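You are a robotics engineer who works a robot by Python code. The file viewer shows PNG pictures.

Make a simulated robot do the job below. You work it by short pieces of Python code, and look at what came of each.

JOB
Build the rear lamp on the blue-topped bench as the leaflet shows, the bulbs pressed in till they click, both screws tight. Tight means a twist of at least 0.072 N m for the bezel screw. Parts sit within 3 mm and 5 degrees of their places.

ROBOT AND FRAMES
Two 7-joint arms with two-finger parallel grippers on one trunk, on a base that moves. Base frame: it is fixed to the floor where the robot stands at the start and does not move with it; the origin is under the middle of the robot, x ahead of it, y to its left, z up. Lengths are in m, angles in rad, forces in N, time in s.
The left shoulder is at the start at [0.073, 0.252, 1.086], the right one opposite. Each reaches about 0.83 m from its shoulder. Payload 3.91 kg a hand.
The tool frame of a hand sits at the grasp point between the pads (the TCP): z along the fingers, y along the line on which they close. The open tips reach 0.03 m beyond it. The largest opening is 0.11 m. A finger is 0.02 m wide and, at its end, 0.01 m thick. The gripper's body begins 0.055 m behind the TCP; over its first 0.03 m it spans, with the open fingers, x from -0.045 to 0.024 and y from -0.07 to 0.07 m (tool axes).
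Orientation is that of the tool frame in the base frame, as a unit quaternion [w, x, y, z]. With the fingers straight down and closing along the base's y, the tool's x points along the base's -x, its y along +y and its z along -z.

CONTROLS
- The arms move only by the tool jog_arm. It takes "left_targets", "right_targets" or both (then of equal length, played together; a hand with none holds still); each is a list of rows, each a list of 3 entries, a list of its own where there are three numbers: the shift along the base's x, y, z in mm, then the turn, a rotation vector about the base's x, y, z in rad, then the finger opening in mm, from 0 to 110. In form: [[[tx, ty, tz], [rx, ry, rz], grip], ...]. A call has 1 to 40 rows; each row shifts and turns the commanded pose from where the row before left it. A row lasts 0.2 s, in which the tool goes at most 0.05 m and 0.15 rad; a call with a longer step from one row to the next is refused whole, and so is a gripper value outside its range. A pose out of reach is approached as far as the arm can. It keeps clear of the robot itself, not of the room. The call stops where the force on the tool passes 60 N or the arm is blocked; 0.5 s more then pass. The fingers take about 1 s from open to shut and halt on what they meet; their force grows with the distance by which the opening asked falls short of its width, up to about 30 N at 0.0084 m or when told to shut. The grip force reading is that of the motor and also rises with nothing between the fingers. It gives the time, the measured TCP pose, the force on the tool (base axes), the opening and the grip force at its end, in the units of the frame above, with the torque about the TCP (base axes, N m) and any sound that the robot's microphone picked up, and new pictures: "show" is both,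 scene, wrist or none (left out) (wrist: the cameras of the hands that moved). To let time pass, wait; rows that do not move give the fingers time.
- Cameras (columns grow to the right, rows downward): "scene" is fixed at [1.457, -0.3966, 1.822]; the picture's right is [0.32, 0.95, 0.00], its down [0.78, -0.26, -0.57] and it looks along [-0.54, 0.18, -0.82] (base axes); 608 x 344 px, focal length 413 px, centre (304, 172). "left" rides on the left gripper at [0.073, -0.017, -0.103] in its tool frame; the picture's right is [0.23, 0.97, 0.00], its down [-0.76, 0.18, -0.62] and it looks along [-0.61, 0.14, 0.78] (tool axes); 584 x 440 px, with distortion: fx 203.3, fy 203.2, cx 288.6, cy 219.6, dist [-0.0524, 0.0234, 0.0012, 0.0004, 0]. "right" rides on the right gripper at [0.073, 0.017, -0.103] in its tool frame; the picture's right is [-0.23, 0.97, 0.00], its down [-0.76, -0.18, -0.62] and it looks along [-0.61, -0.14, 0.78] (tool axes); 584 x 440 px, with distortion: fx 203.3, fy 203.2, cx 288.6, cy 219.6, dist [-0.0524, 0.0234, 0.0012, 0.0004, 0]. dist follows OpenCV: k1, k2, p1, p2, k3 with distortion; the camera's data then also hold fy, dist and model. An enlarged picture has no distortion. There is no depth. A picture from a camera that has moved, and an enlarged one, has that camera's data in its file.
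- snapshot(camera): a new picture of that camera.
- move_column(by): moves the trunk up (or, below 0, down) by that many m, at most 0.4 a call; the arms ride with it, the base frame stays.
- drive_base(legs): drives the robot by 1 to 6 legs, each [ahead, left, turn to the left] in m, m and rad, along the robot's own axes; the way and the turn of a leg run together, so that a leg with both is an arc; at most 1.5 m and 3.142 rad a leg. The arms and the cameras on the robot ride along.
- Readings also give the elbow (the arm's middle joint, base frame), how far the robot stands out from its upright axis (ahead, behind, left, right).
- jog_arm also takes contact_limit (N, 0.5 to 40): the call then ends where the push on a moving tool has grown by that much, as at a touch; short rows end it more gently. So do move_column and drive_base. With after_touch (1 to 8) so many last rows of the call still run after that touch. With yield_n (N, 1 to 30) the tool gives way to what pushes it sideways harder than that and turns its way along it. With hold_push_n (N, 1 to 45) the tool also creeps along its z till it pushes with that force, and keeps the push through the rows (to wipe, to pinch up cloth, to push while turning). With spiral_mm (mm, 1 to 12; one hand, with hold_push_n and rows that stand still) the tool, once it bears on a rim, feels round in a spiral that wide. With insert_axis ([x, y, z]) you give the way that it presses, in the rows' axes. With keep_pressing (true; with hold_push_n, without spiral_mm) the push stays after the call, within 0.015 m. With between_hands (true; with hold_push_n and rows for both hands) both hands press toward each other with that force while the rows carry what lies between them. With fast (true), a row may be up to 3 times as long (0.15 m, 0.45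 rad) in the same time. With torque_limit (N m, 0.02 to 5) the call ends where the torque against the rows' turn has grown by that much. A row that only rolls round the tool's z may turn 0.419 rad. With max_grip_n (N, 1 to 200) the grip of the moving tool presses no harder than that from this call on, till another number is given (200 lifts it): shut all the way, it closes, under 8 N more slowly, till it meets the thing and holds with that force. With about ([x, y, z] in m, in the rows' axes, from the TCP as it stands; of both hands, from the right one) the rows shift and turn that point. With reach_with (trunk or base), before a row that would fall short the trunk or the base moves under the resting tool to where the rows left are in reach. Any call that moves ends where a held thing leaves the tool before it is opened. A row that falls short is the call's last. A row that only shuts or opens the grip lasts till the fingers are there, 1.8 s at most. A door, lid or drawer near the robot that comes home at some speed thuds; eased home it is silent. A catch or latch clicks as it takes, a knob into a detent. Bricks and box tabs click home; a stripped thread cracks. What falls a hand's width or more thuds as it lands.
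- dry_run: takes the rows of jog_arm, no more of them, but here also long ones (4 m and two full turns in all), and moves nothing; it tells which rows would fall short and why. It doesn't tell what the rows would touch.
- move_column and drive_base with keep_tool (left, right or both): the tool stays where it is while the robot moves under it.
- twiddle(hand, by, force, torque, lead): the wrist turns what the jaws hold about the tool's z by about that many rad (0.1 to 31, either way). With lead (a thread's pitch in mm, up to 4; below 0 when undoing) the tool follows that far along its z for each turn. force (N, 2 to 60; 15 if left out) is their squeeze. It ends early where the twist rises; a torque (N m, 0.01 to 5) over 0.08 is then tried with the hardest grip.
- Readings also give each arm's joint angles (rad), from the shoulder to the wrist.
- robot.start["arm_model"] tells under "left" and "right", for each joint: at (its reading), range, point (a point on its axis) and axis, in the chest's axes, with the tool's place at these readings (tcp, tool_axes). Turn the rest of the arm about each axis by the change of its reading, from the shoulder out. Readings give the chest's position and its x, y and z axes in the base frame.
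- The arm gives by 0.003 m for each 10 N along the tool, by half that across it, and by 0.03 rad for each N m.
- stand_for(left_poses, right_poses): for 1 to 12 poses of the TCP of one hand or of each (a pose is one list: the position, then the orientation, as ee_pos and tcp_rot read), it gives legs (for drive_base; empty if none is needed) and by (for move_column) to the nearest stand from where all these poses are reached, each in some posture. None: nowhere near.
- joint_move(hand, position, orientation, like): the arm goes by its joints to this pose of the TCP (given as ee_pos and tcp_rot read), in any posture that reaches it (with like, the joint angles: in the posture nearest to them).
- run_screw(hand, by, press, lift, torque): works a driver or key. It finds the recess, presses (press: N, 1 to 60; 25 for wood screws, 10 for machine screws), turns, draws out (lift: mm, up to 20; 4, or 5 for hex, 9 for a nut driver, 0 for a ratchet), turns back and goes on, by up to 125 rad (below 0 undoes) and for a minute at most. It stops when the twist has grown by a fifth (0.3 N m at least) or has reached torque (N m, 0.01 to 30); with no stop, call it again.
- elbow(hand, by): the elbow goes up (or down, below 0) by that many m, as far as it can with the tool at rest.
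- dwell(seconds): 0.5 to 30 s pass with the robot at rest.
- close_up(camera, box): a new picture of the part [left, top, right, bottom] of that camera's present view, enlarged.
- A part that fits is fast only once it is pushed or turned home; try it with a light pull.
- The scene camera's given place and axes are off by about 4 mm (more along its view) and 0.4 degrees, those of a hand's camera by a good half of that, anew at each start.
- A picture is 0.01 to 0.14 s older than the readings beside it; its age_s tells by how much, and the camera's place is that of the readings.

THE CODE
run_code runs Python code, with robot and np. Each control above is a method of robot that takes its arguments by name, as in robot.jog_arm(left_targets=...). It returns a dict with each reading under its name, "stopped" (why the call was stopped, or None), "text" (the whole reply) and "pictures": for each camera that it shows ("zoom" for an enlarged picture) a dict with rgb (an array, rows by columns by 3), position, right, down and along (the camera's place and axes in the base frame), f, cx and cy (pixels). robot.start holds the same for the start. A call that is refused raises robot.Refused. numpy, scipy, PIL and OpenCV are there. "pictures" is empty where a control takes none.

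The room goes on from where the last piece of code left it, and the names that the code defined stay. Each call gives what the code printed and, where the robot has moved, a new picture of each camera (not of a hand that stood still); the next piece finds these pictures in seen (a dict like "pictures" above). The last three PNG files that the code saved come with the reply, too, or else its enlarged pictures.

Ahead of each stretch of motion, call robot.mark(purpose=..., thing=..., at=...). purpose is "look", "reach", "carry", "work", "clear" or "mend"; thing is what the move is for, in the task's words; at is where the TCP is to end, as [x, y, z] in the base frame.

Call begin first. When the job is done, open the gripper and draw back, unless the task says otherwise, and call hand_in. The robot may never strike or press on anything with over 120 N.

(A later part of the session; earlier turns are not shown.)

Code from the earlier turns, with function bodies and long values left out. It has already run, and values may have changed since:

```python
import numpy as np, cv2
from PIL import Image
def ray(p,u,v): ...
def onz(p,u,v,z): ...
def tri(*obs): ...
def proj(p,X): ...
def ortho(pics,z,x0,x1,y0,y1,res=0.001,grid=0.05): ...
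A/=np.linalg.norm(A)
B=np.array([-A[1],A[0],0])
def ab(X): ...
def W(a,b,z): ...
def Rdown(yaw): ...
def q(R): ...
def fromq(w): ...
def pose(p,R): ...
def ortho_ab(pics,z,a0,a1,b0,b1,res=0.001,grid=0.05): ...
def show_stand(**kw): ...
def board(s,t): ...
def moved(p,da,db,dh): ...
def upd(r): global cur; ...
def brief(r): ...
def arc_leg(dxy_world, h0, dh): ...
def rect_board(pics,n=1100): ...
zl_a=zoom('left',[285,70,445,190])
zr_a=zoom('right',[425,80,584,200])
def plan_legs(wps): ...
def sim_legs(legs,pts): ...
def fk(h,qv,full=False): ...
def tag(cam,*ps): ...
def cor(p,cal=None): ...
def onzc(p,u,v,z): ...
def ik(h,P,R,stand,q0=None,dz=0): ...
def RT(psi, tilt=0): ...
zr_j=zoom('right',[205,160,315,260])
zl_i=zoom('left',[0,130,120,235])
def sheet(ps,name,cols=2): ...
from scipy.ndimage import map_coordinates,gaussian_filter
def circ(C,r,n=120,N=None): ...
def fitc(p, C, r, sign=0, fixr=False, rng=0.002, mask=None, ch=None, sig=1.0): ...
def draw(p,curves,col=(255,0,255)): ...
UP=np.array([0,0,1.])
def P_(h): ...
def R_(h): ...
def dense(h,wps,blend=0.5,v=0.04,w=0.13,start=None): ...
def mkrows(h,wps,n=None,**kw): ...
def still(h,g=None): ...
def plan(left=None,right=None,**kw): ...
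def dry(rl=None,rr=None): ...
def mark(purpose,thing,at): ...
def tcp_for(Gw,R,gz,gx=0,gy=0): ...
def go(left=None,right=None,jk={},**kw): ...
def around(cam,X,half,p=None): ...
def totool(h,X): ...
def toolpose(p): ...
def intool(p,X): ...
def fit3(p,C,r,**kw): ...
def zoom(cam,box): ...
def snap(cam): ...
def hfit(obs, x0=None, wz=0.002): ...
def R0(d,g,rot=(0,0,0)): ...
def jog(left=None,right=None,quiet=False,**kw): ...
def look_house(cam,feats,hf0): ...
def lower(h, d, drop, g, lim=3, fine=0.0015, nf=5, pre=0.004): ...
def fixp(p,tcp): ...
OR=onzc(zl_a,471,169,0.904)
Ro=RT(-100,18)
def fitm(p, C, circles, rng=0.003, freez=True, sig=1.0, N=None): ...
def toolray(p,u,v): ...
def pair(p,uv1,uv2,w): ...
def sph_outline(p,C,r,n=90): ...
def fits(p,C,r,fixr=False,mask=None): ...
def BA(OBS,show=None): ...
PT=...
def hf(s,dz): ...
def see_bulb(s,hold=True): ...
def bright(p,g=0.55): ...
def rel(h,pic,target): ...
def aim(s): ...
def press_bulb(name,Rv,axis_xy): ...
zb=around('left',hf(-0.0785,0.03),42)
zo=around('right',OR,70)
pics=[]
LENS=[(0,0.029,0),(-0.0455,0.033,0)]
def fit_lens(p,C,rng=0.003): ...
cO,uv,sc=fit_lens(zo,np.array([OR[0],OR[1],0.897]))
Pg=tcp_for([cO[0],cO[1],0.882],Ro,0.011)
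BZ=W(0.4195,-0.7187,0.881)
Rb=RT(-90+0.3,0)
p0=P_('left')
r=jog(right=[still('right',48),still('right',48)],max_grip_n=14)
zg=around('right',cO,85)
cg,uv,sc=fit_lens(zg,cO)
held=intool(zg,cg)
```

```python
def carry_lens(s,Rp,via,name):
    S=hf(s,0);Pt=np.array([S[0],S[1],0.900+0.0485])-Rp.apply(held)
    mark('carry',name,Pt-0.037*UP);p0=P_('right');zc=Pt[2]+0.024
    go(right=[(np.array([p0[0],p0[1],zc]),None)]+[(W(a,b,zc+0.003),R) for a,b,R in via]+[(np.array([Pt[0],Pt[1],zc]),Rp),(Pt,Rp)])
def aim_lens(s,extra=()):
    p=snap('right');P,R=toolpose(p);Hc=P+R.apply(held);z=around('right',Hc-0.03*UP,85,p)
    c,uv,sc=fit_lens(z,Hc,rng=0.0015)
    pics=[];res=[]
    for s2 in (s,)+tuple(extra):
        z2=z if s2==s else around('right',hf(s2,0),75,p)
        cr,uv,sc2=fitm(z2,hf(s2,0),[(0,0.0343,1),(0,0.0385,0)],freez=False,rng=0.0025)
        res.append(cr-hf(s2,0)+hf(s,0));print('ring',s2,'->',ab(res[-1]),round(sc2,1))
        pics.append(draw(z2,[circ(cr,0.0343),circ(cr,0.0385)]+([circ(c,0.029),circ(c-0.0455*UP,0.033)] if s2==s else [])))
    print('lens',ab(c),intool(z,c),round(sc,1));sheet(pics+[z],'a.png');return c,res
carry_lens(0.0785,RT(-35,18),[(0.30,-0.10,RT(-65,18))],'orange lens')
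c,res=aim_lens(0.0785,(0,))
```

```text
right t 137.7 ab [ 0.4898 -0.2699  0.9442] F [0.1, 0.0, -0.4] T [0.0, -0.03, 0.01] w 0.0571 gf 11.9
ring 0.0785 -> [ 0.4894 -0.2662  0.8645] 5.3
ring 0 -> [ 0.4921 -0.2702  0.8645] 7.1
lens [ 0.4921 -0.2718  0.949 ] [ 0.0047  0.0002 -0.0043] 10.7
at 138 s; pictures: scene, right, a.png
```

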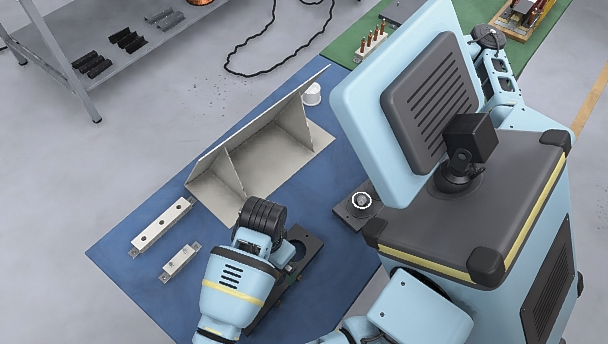

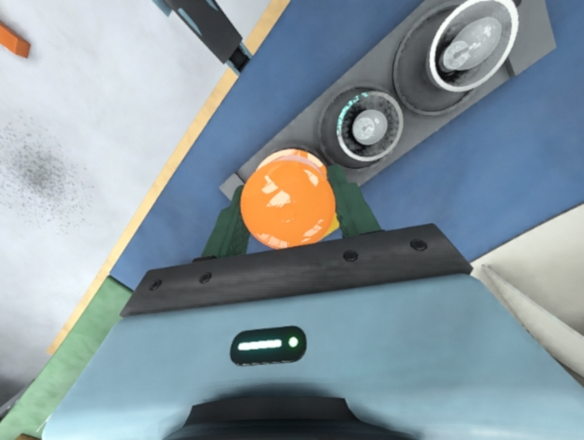

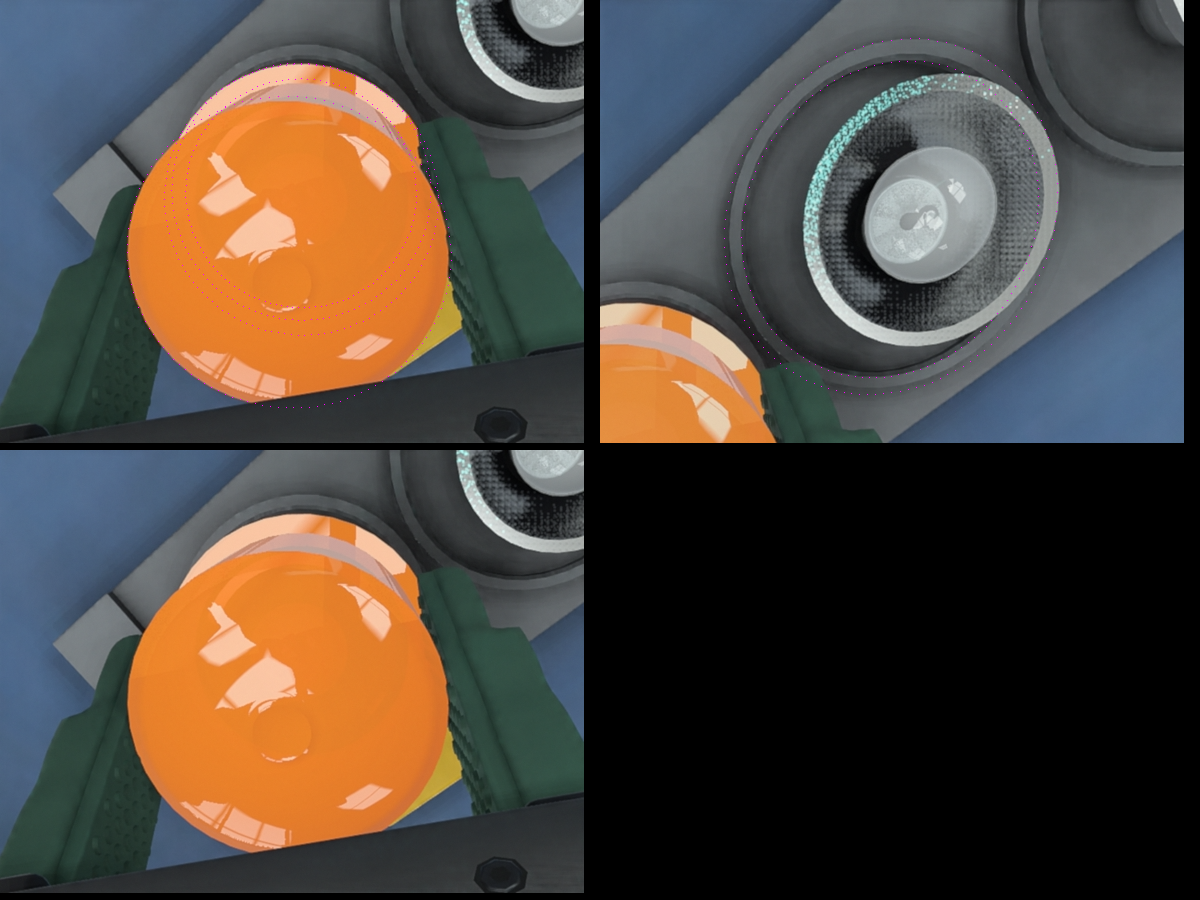

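```python
def aim_lens(s,refs):
    p=snap('right');P,R=toolpose(p);Hc=P+R.apply(held);z=around('right',Hc-0.03*UP,85,p)
    c,uv,sc=fit_lens(z,Hc,rng=0.0015)
    pics=[draw(z,[circ(c,0.029),circ(c-0.0455*UP,0.033)])];res=[]
    for kind,s2 in refs:
        z2=around('right',hf(s2,0),75 if kind=='ring' else 40,p)
        cs=[(0,0.0343,1),(0,0.0377,0)] if kind=='ring' else [(0,0.0026,1)]
        cr,uv,sc2=fitm(z2,hf(s2,0),cs,freez=False,rng=0.003)
        res.append(cr-hf(s2,0)+hf(s,0));print(kind,s2,'->',ab(res[-1]),round(sc2,1))
        pics.append(draw(z2,[circ(cr,k[1]) for k in cs]))
    zz=around('right',Hc-0.046*UP+0.02*(R.apply([1,0,0])*[1,1,0]),50,p)
    print('lens',ab(c),intool(z,c),round(sc,1));sheet(pics+[zz],'a.png');return c,res
r=lower('right',res[1]-c,c[2]-0.9105,48,lim=4,nf=6)
c,res=aim_lens(0.0785,[('ring',0)])
```

```text
right t 140.5 ab [ 0.489  -0.2686  0.9058] F [0.2, -0.6, 0.9] T [0.0, 0.03, 0.03] w 0.0571 gf 12.2
   >> ["stopped in row 12 (right hand): the force on the tool changed by as much as was asked; the commanded pose now lies on the row's line, as far along as the tool got"] 
ring 0 -> [ 0.492  -0.2707  0.8645] 6.3
lens [ 0.4916 -0.2701  0.9114] [ 0.0047  0.0001 -0.0043] 11.0
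at 141 s; pictures: scene, right, a.png
```

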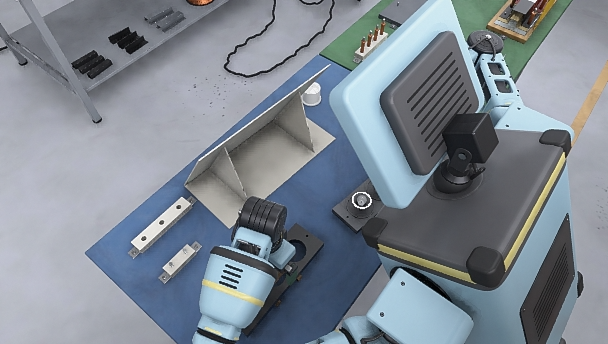

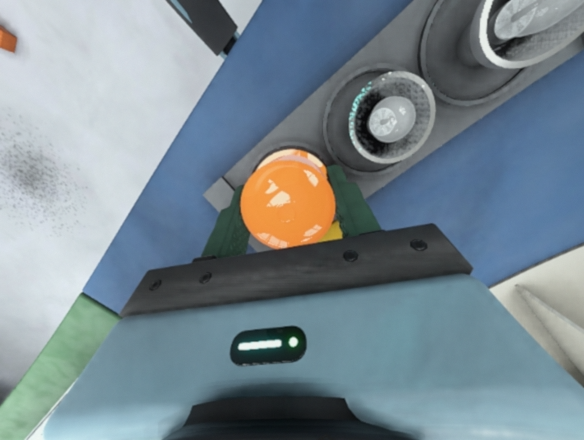

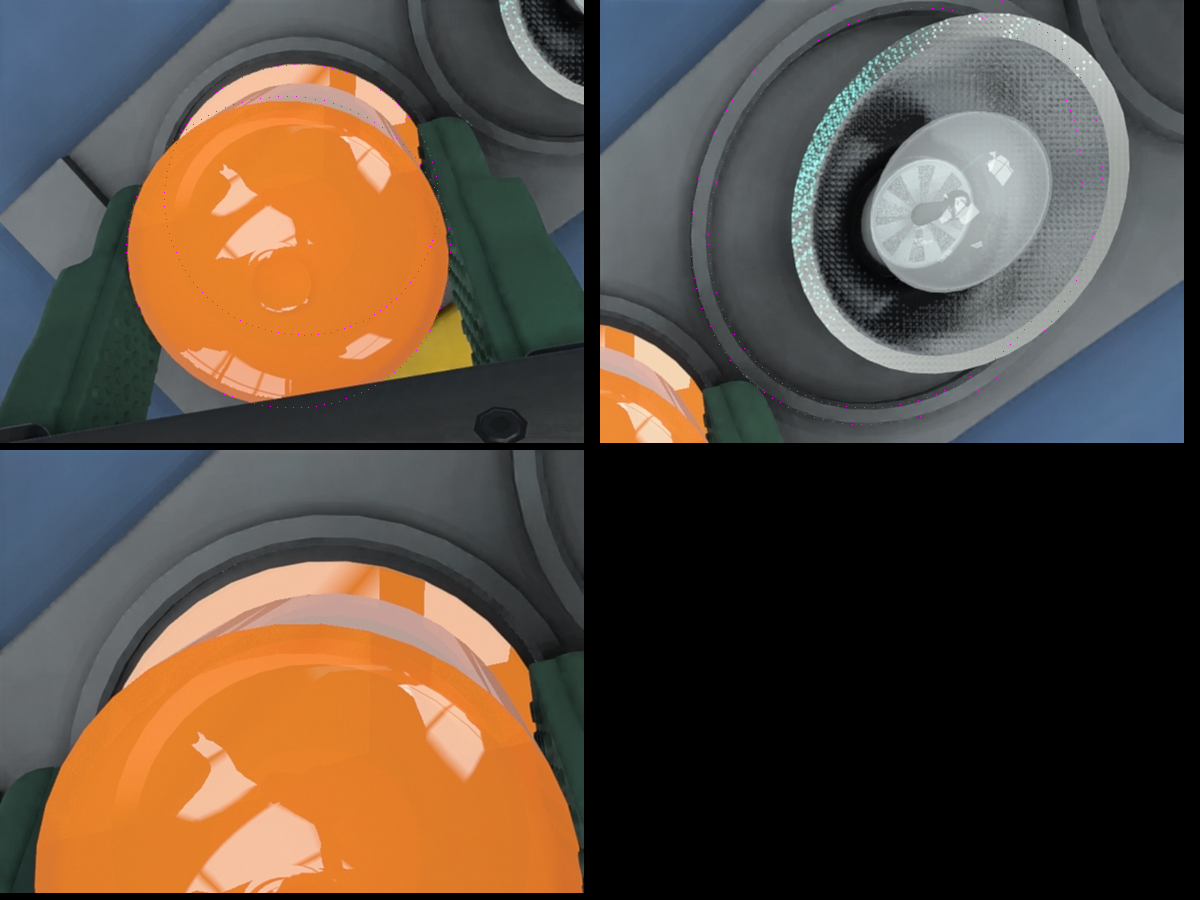

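```python
p=snap('right');P,R=toolpose(p);Hc=P+R.apply(held);zz=around('right',Hc-0.046*UP+0.02*(R.apply([1,0,0])*[1,1,0]),50,p)
pc=cor(zz);im=zz['rgb'].astype(float)
ex=R.apply([1,0,0])*[1,1,0];ex/=np.linalg.norm(ex);ey=np.cross(UP,ex)
C=np.array([c[0],c[1],0.8655]);rs=np.arange(0.028,0.042,0.00005);out=[]
for ang in np.radians(np.arange(-60,75,2.0)):
    dvec=np.cos(ang)*ex+np.sin(ang)*ey;uv=proj(pc,C+rs[:,None]*dvec)
    out.append(np.stack([map_coordinates(im[...,i],[uv[:,1],uv[:,0]],order=1) for i in range(3)],-1))
o=np.clip(255*(np.array(out)/255)**0.6,0,255).astype(np.uint8);o=cv2.resize(o,(len(rs)*3,len(out)*6),interpolation=cv2.INTER_LINEAR)
for r_ in np.arange(0.029,0.042,0.001): 
    x=int((r_-0.028)/0.00005*3);cv2.line(o,(x,0),(x,10),(255,0,255),1);cv2.putText(o,'%d'%round(r_*1000),(x-8,24),0,0.4,(255,0,255),1)
Image.fromarray(o).save('a.png')
```

```text
at 141 s; pictures: a.png
```

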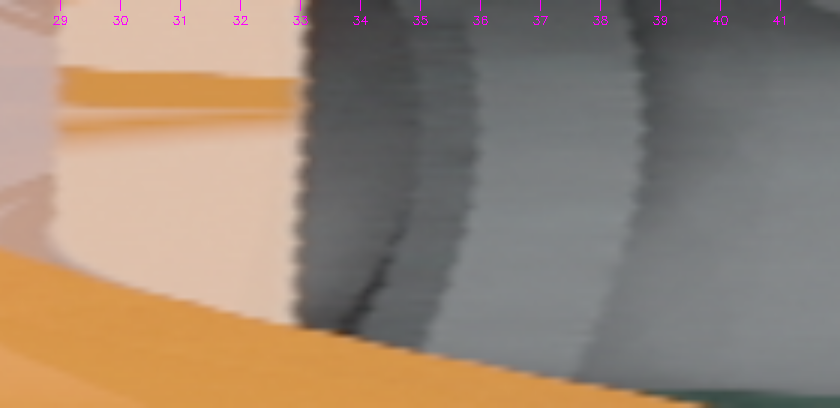

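```python
dv=np.cos(np.radians(-20))*ex+np.sin(np.radians(-20))*ey
jog(right=[R0(0.0008*dv,48)],quiet=True)
mark('clear','orange lens',P_('right')+0.05*UP)
jog(right=[still('right',67)],quiet=True)
Rw=RT(-90,24);cW=W(0.1148,-0.1865,0.897);Pg=tcp_for([cW[0],cW[1],0.882],Rw,0.011)
mark('reach','white lens',Pg)
p0=P_('right')
go(right=[(p0+0.062*UP,None,69),(W(0.33,-0.15,0.975),RT(-70,23),76),(W(0.2,-0.15,0.97),Rw,80),(Pg+0.055*UP,Rw,80)])
zo=around('right',cW,75);cW2,uv,sc=fit_lens(zo,cW);print(ab(cW2),sc)
sheet([draw(zo,[circ(cW2,0.029),circ(cW2-0.0455*UP,0.033)])],'a.png',1)
```

```text
right t 144.7 ab [ 0.1162 -0.1829  0.9472] F [-0.1, 0.0, -0.1] T [-0.01, -0.04, 0.0] w 0.0806 gf 0.1
[ 0.1166 -0.1863  0.897 ] 14.385110647269247
at 145 s; pictures: scene, right, a.png
```

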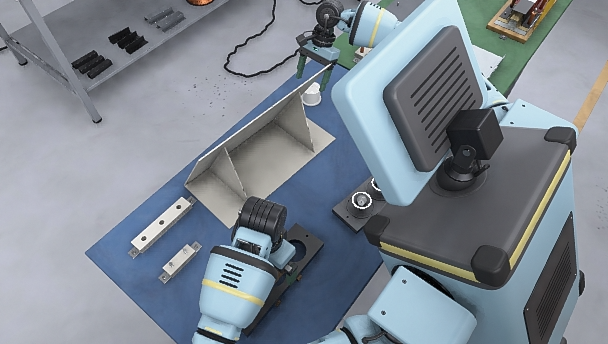

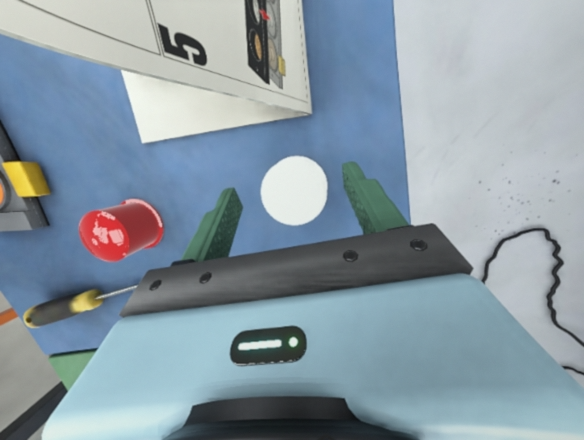

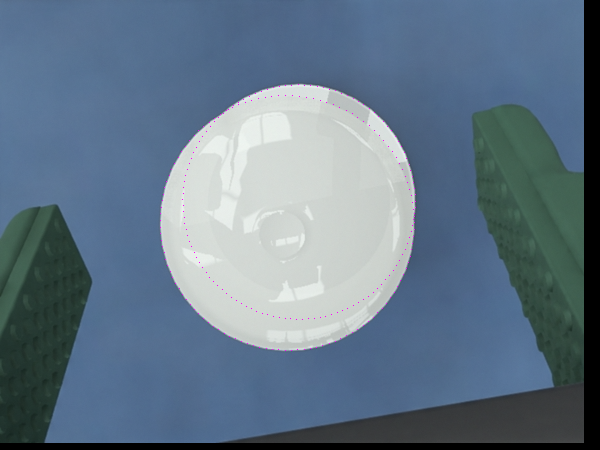

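```python
Pg=tcp_for([cW2[0],cW2[1],0.882],Rw,0.011)
go(right=[(rel('right',zo,Pg),Rw,74)],v=0.025)
r=jog(right=[still('right',48),still('right',48)],max_grip_n=14)
assert 0.054<r['right_gripper_width']<0.06
zg=around('right',cW2,85);cg,uv,sc=fit_lens(zg,cW2);held=intool(zg,cg);print('held',held,sc)
carry_lens(0,RT(-60,24),[(0.22,-0.165,Rw),(0.34,-0.2,RT(-75,24))],'white lens')
c,res=aim_lens(0,[('ring',-0.0785),('hole',-0.1285)])
```

```text
right t 146.2 ab [ 0.1157 -0.1817  0.8904] F [0.2, 0.3, 0.4] T [0.02, -0.01, 0.04] w 0.0777 gf 0.1
right t 147.7 ab [ 0.1156 -0.1819  0.8906] F [-0.2, -0.1, 0.8] T [0.02, 0.0, 0.03] w 0.0573 gf 11.3
held [ 0.0058  0.0004 -0.0037] 9.751067966824746
right t 151.2 ab [ 0.48   -0.3441  0.9426] F [-1.0, 0.1, -0.5] T [-0.04, 0.01, 0.02] w 0.0573 gf 14.8
ring -0.0785 -> [ 0.481  -0.3474  0.8645] 8.8
hole -0.1285 -> [ 0.4809 -0.3477  0.8645] 5.6
lens [ 0.4824 -0.3472  0.9491] [ 0.0058 -0.     -0.0038] 9.7
at 151 s; pictures: scene, right, a.png
```

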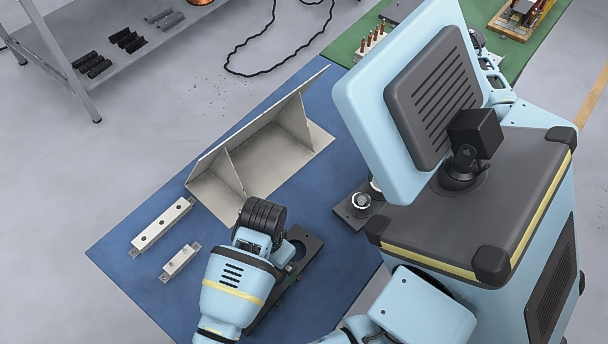

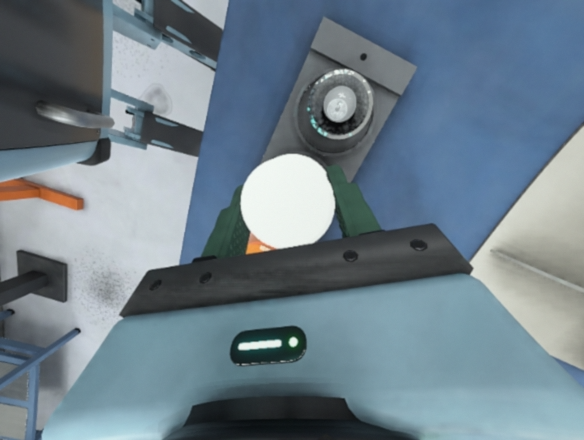

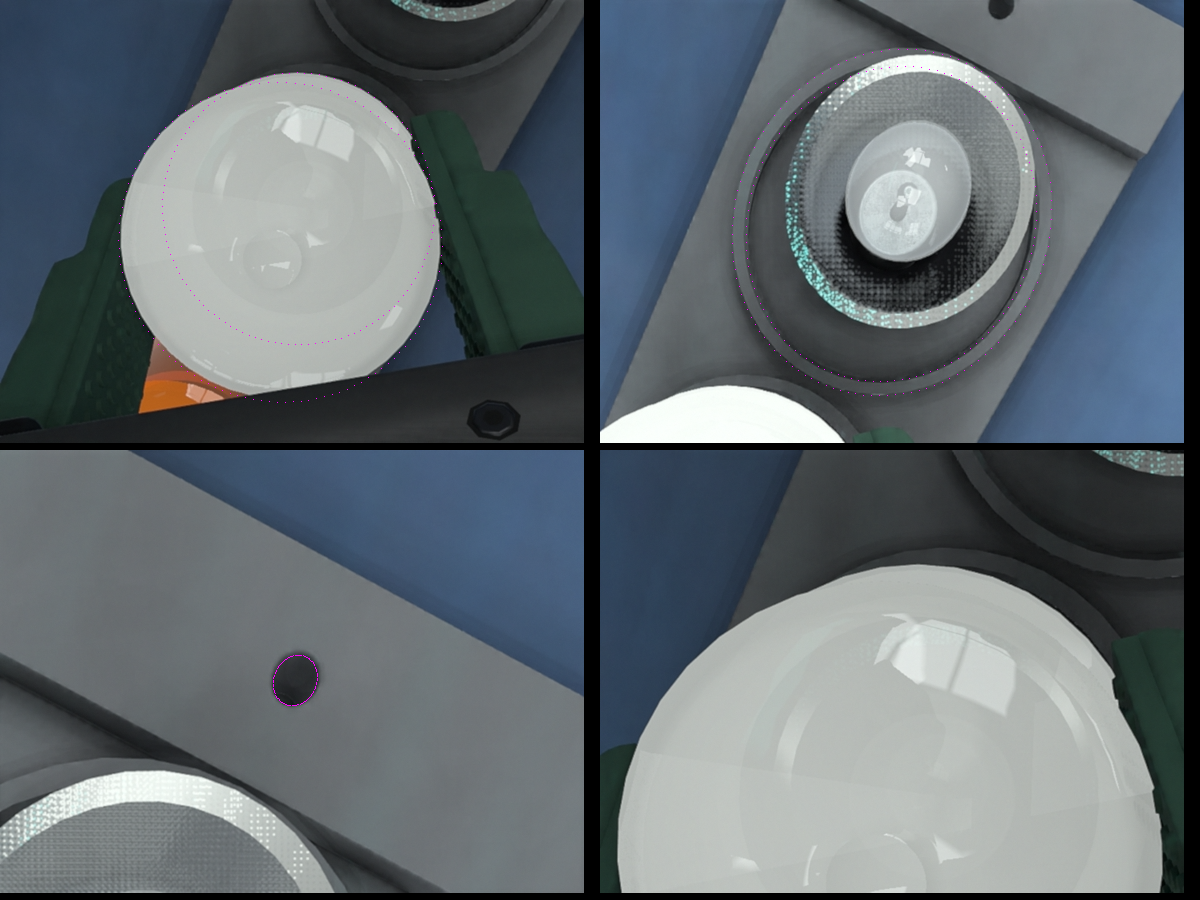

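```python
r=lower('right',0.5*(res[0]+res[1])-c,c[2]-0.911,48,lim=4,nf=6)
c,res=aim_lens(0,[('ring',-0.0785),('hole',-0.1285)])
```

```text
right t 154.2 ab [ 0.4792 -0.3447  0.906 ] F [-0.1, -0.1, 0.9] T [-0.02, 0.01, -0.02] w 0.0573 gf 14.8
   >> ["stopped in row 13 (right hand): the force on the tool changed by as much as was asked; the commanded pose now lies on the row's line, as far along as the tool got"] 
ring -0.0785 -> [ 0.4823 -0.3475  0.8645] 7.0
hole -0.1285 -> [ 0.4817 -0.3484  0.8645] 5.1
lens [ 0.4804 -0.3486  0.9117] [ 0.0059  0.0001 -0.0037] 10.6
at 154 s; pictures: scene, right, a.png
```

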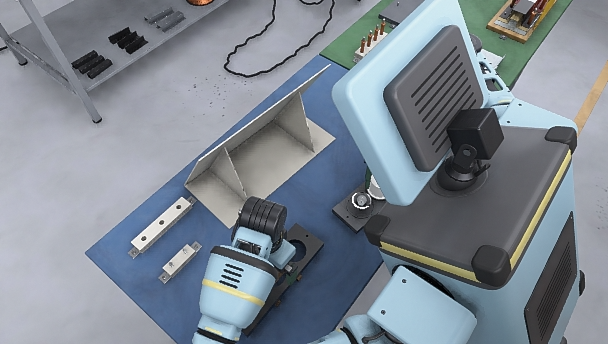

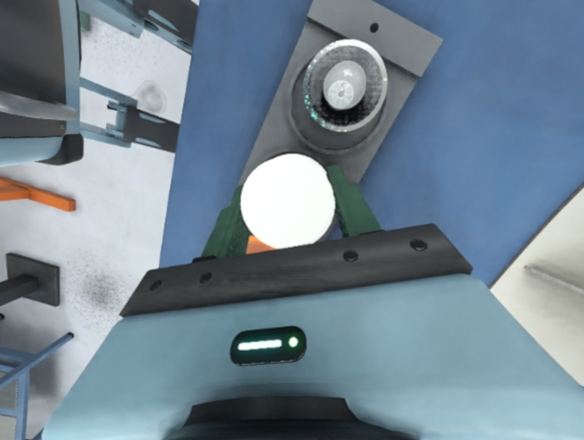

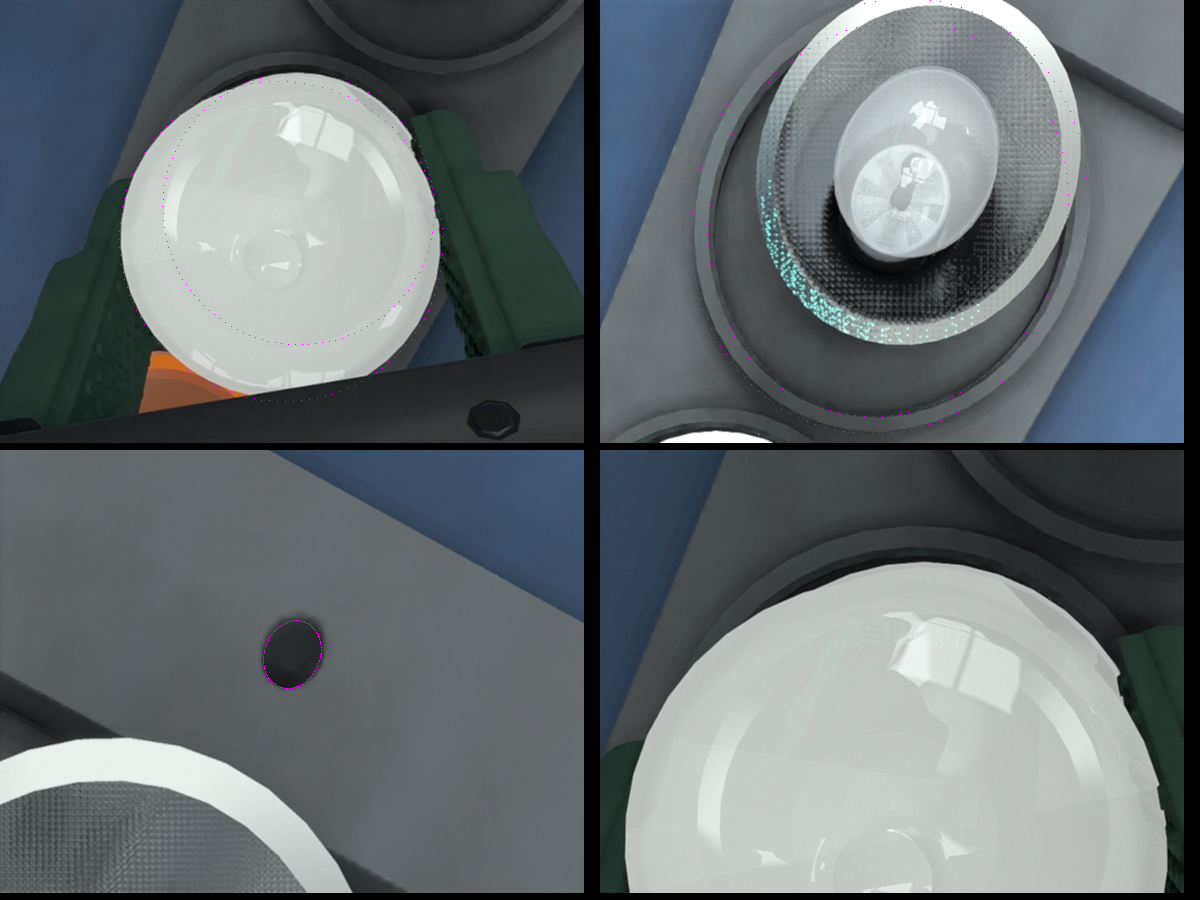

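```python
jog(right=[R0(0.0011*A+0.0003*B,48),R0(-0.0006*UP,48)])
mark('clear','white lens',P_('right')+0.05*UP)
jog(right=[still('right',68)],quiet=True)
Rr=RT(-70,20);cR=W(0.322,-0.181,0.897);Pg=tcp_for([cR[0],cR[1],0.882],Rr,0.011)
mark('reach','red lens',Pg)
p0=P_('right')
go(right=[(p0+0.062*UP,None,70),(Pg+0.075*UP+0.02*A-0.02*B,Rr,80),(Pg+0.055*UP,Rr,80)])
zo=around('right',cR,75);cR2,uv,sc=fit_lens(zo,cR);print(ab(cR2),sc)
zh=around('right',hf(0.04,0.02),110)
sheet([draw(zo,[circ(cR2,0.029),circ(cR2-0.0455*UP,0.033)]),zh],'a.png',2)
```

```text
right t 154.6 ab [ 0.4792 -0.3447  0.9058] F [-0.9, -0.5, -0.7] T [-0.04, 0.0, -0.02] w 0.0573 gf 14.9
right t 157.6 ab [ 0.3206 -0.1773  0.9484] F [-0.9, -0.2, -0.4] T [-0.03, 0.01, -0.01] w 0.0798 gf 0.0
[ 0.3222 -0.181   0.897 ] 12.392502496460507
at 158 s; pictures: scene, right, a.png
```

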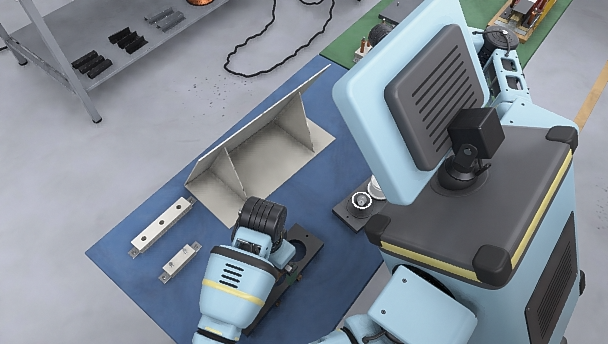

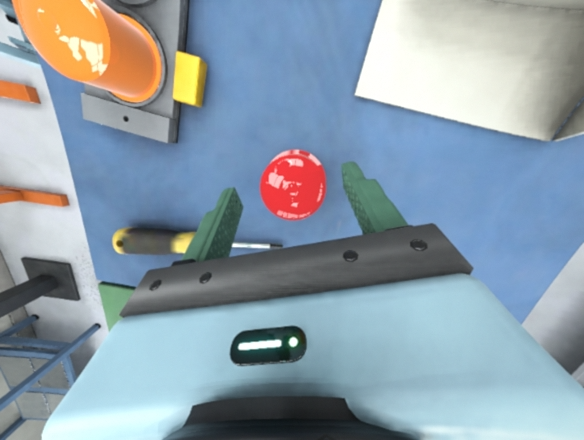

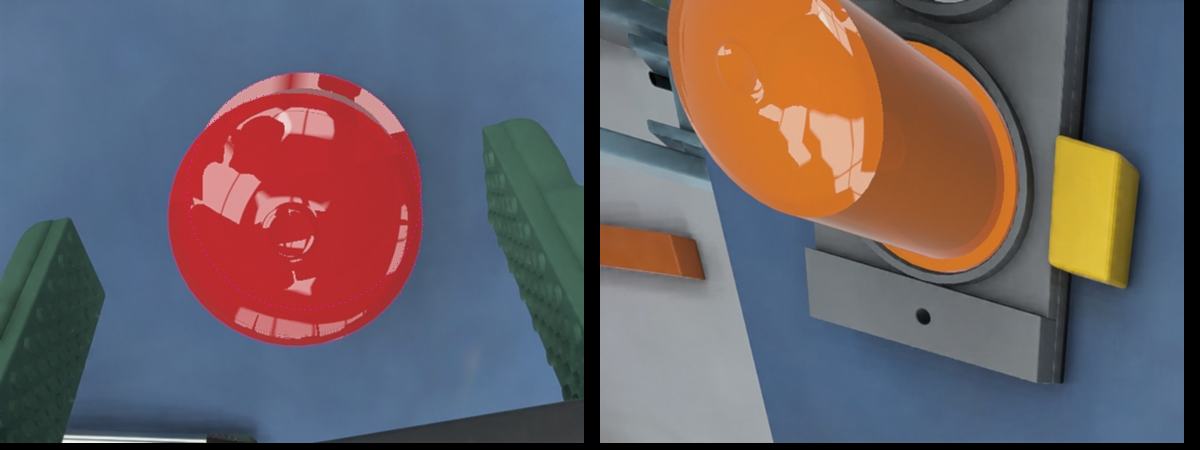

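```python
zdr=around('right',W(0.43,-0.085,0.86),100)
Pg=tcp_for([cR2[0],cR2[1],0.882],Rr,0.011)
go(right=[(rel('right',zo,Pg),Rr,74)],v=0.025)
r=jog(right=[still('right',48),still('right',48)],max_grip_n=14)
assert 0.054<r['right_gripper_width']<0.06
zg=around('right',cR2,85);cg,uv,sc=fit_lens(zg,cR2);held=intool(zg,cg);print('held',held,sc)
carry_lens(-0.0785,RT(-70,20),[(0.39,-0.33,Rr)],'red lens')
c,res=aim_lens(-0.0785,[('hole',-0.1285)])
```

```text
right t 159.0 ab [ 0.3216 -0.179   0.8927] F [-0.6, -0.1, -0.2] T [0.01, 0.04, 0.02] w 0.0737 gf 0.2
right t 160.7 ab [ 0.3215 -0.1789  0.8925] F [-0.1, -0.6, 0.1] T [0.02, -0.04, -0.02] w 0.0572 gf 14.3
held [ 0.0042 -0.0002 -0.0036] 11.385472170736449
right t 163.3 ab [ 0.4683 -0.4229  0.9421] F [0.2, 0.1, -0.6] T [0.0, 0.01, -0.04] w 0.0572 gf 14.5
hole -0.1285 -> [ 0.4701 -0.426   0.8645] 5.6
lens [ 0.4698 -0.4261  0.9483] [ 0.0046 -0.     -0.0034] 10.3
at 163 s; pictures: scene, right, a.png
```

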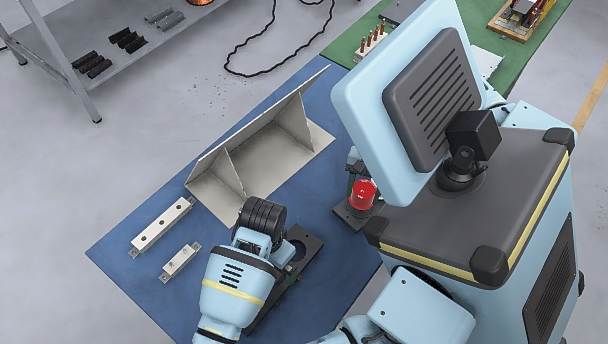

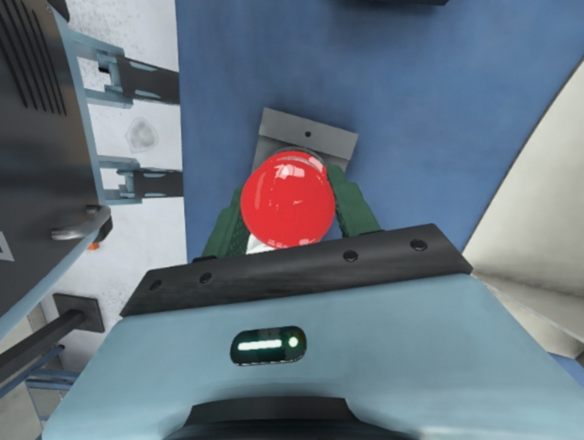

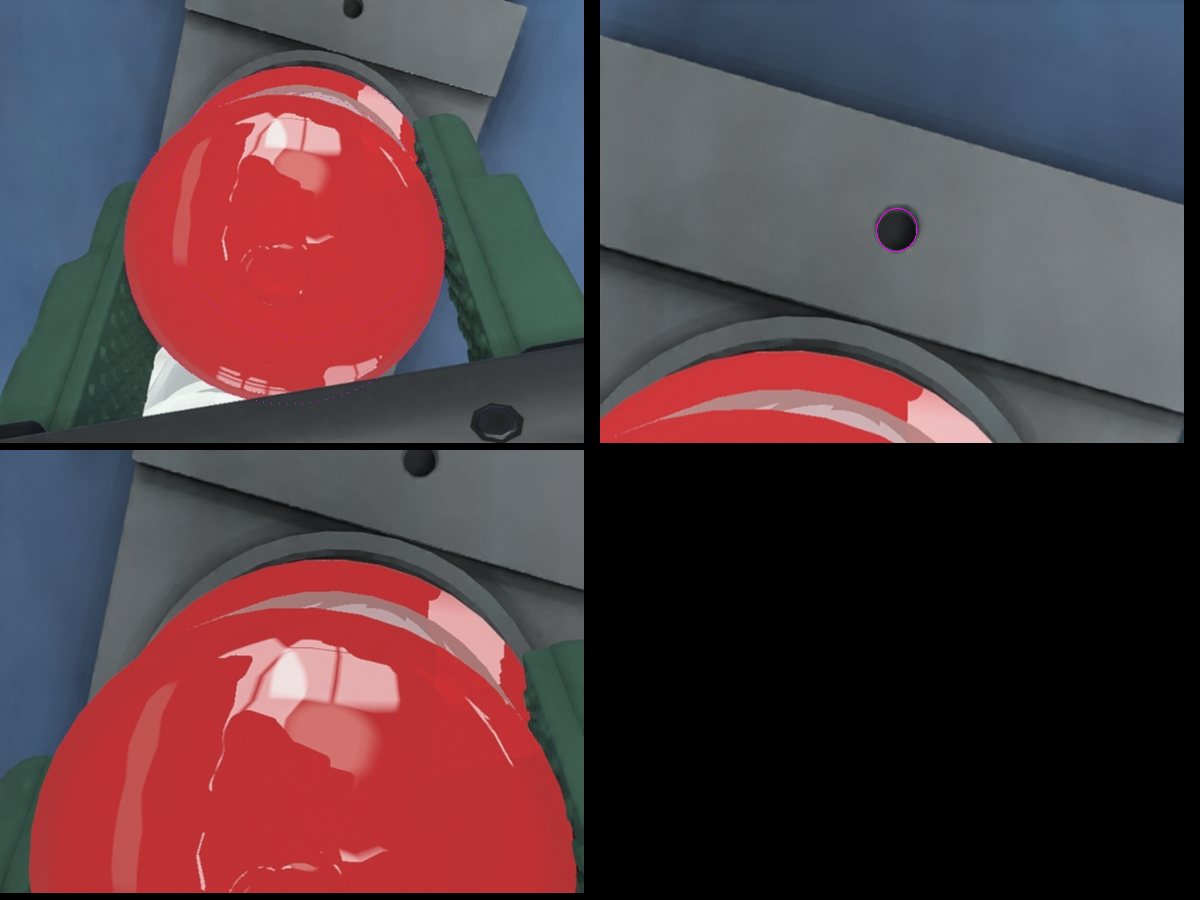

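```python
r=lower('right',res[0]-c,c[2]-0.911,48,lim=4,nf=6)
c,res=aim_lens(-0.0785,[('hole',-0.1285)])
zs1=zoom('scene',[315,165,417,223]);Image.fromarray(zs1['rgb']).save('b.png')
```

```text
right t 166.1 ab [ 0.47   -0.4233  0.906 ] F [0.1, -0.2, -0.7] T [0.03, 0.02, 0.03] w 0.0572 gf 14.4
   >> ["stopped in row 12 (right hand): the force on the tool changed by as much as was asked; the commanded pose now lies on the row's line, as far along as the tool got"] 
hole -0.1285 -> [ 0.471  -0.426   0.8645] 4.8
lens [ 0.4705 -0.4266  0.9107] [ 0.0046 -0.0001 -0.0035] 10.4
at 166 s; pictures: scene, right, a.png, b.png
```

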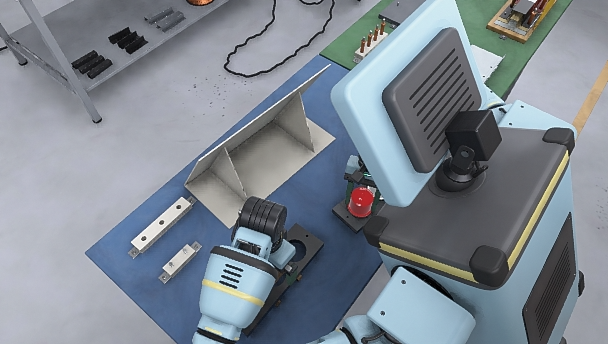

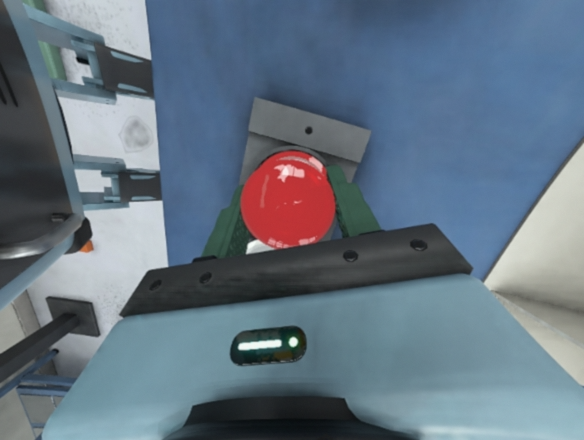

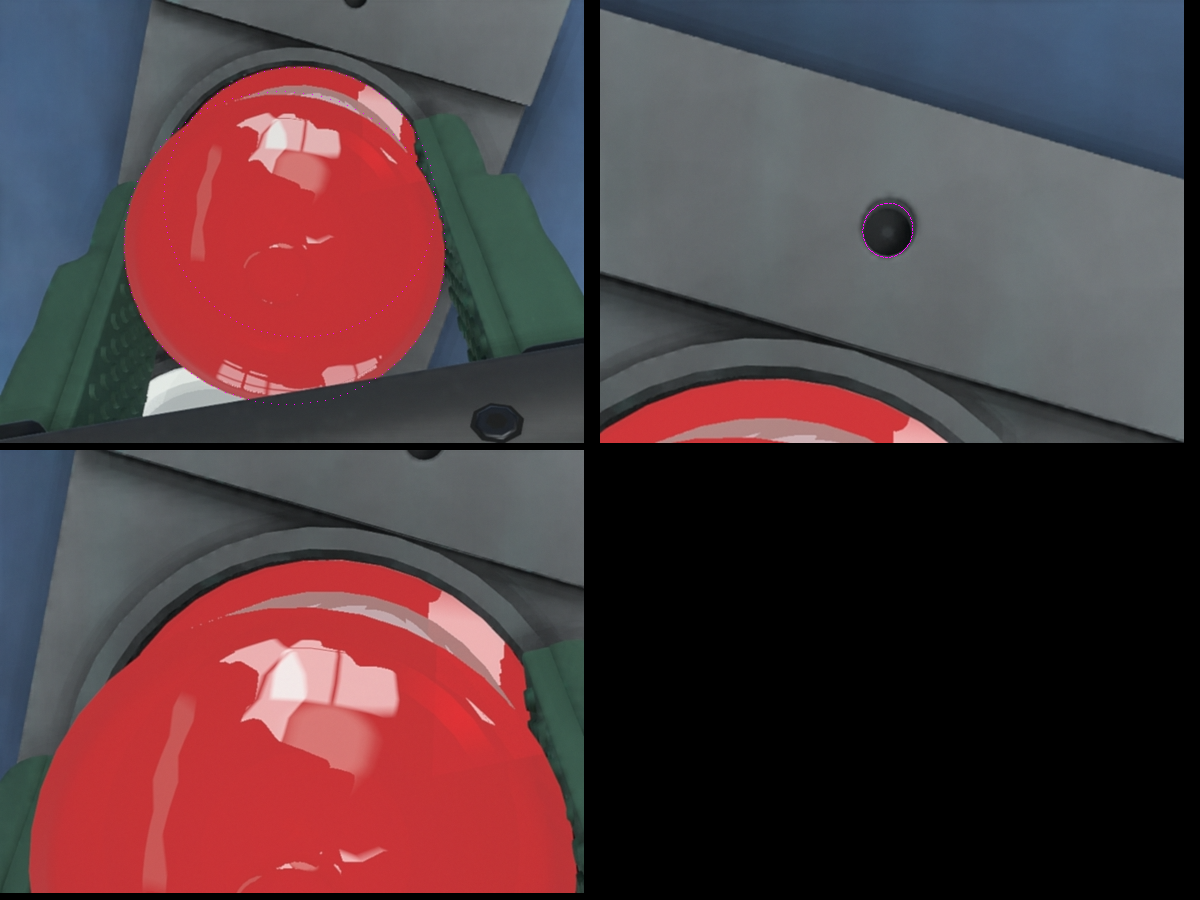

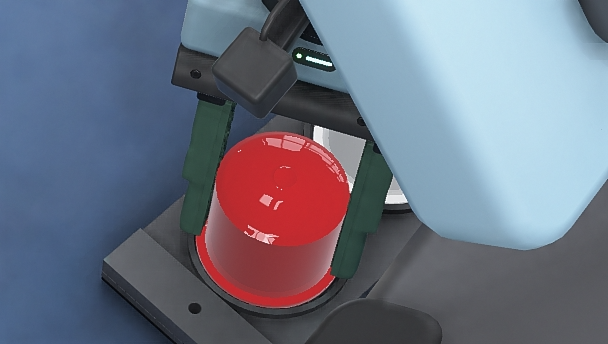

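```python
def bz(s,dz=0): return W(0.4195,-0.7187,0.881)+s*(-0.0058*A+1.0*B)+dz*UP
p=snap('left');pics=[];BO=[]
for s in (-0.0785,0,0.0785):
    z=around('left',bz(s),75 if s<0 else 55,p);c,rr_,uv,sc=fitc(z,bz(s),0.030,0,rng=0.003);print(s,ab(c),rr_,sc);pics.append(draw(z,[circ(c,rr_)]));BO.append(c)
print(ab(toolpose(p)[0]),ab(P_('left')))
sheet(pics+[zdr],'a.png')
```

```text
-0.0785 [ 0.4199 -0.7957  0.881 ] 0.029706061645237487 6.441776311484002
0 [ 0.4197 -0.7173  0.881 ] 0.029914566940483882 7.10292177057953
0.0785 [ 0.4193 -0.6392  0.881 ] 0.029885156180758644 9.117923618835682
[ 0.4179 -0.7199  0.9706] [ 0.4186 -0.72    0.9707]
at 166 s; pictures: a.png
```

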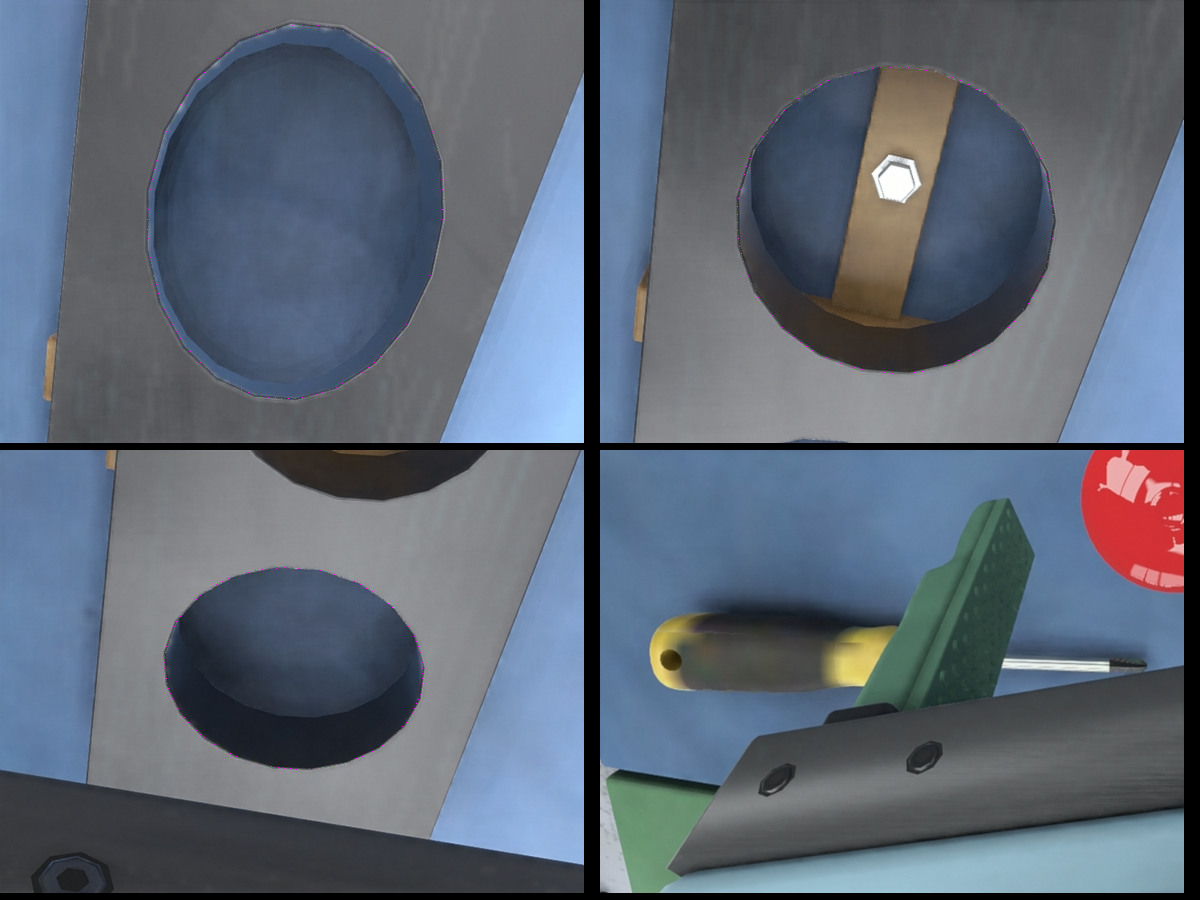

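```python
mark('clear','red lens',P_('right')+0.06*UP)
jog(right=[still('right',69)],quiet=True)
cB=np.mean(BO,axis=0);Pg=np.array([cB[0],cB[1],0.8955])
mark('reach','bezel',Pg)
p0=P_('right');Rd=RT(8,15)
go(right=[(p0+0.07*UP,None,70),(W(0.44,-0.25,1.02),RT(-35,18),66),(W(0.42,-0.06,1.03),Rd,60)],left=[(rel('left',p,Pg),Rb,106)])
r=jog(left=[still('left',70),still('left',70)],max_grip_n=30)
p=snap('right');zA=around('right',hf(0.04,0.01),70,p);zB=around('right',hf(-0.04,0.01),60,p);zD=around('right',W(0.48,-0.078,0.862),75,p);zT=around('right',PT['tip'],45,p)
sheet([zA,zB,zD,zT],'a.png')
```

```text
left t 170.0 ab [ 0.418  -0.7181  0.8966] F [-0.3, 0.5, 1.0] T [0.04, -0.03, -0.01] w 0.108 gf 0.1
right t 170.0 ab [ 0.4195 -0.0589  1.0292] F [0.2, 0.1, -1.7] T [-0.02, -0.03, 0.02] w 0.0603 gf 0.0
left t 171.0 ab [ 0.418  -0.7181  0.8965] F [0.9, -0.4, -0.3] T [-0.04, -0.03, -0.01] w 0.0892 gf 30.1
at 171 s; pictures: scene, right, left, a.png
```

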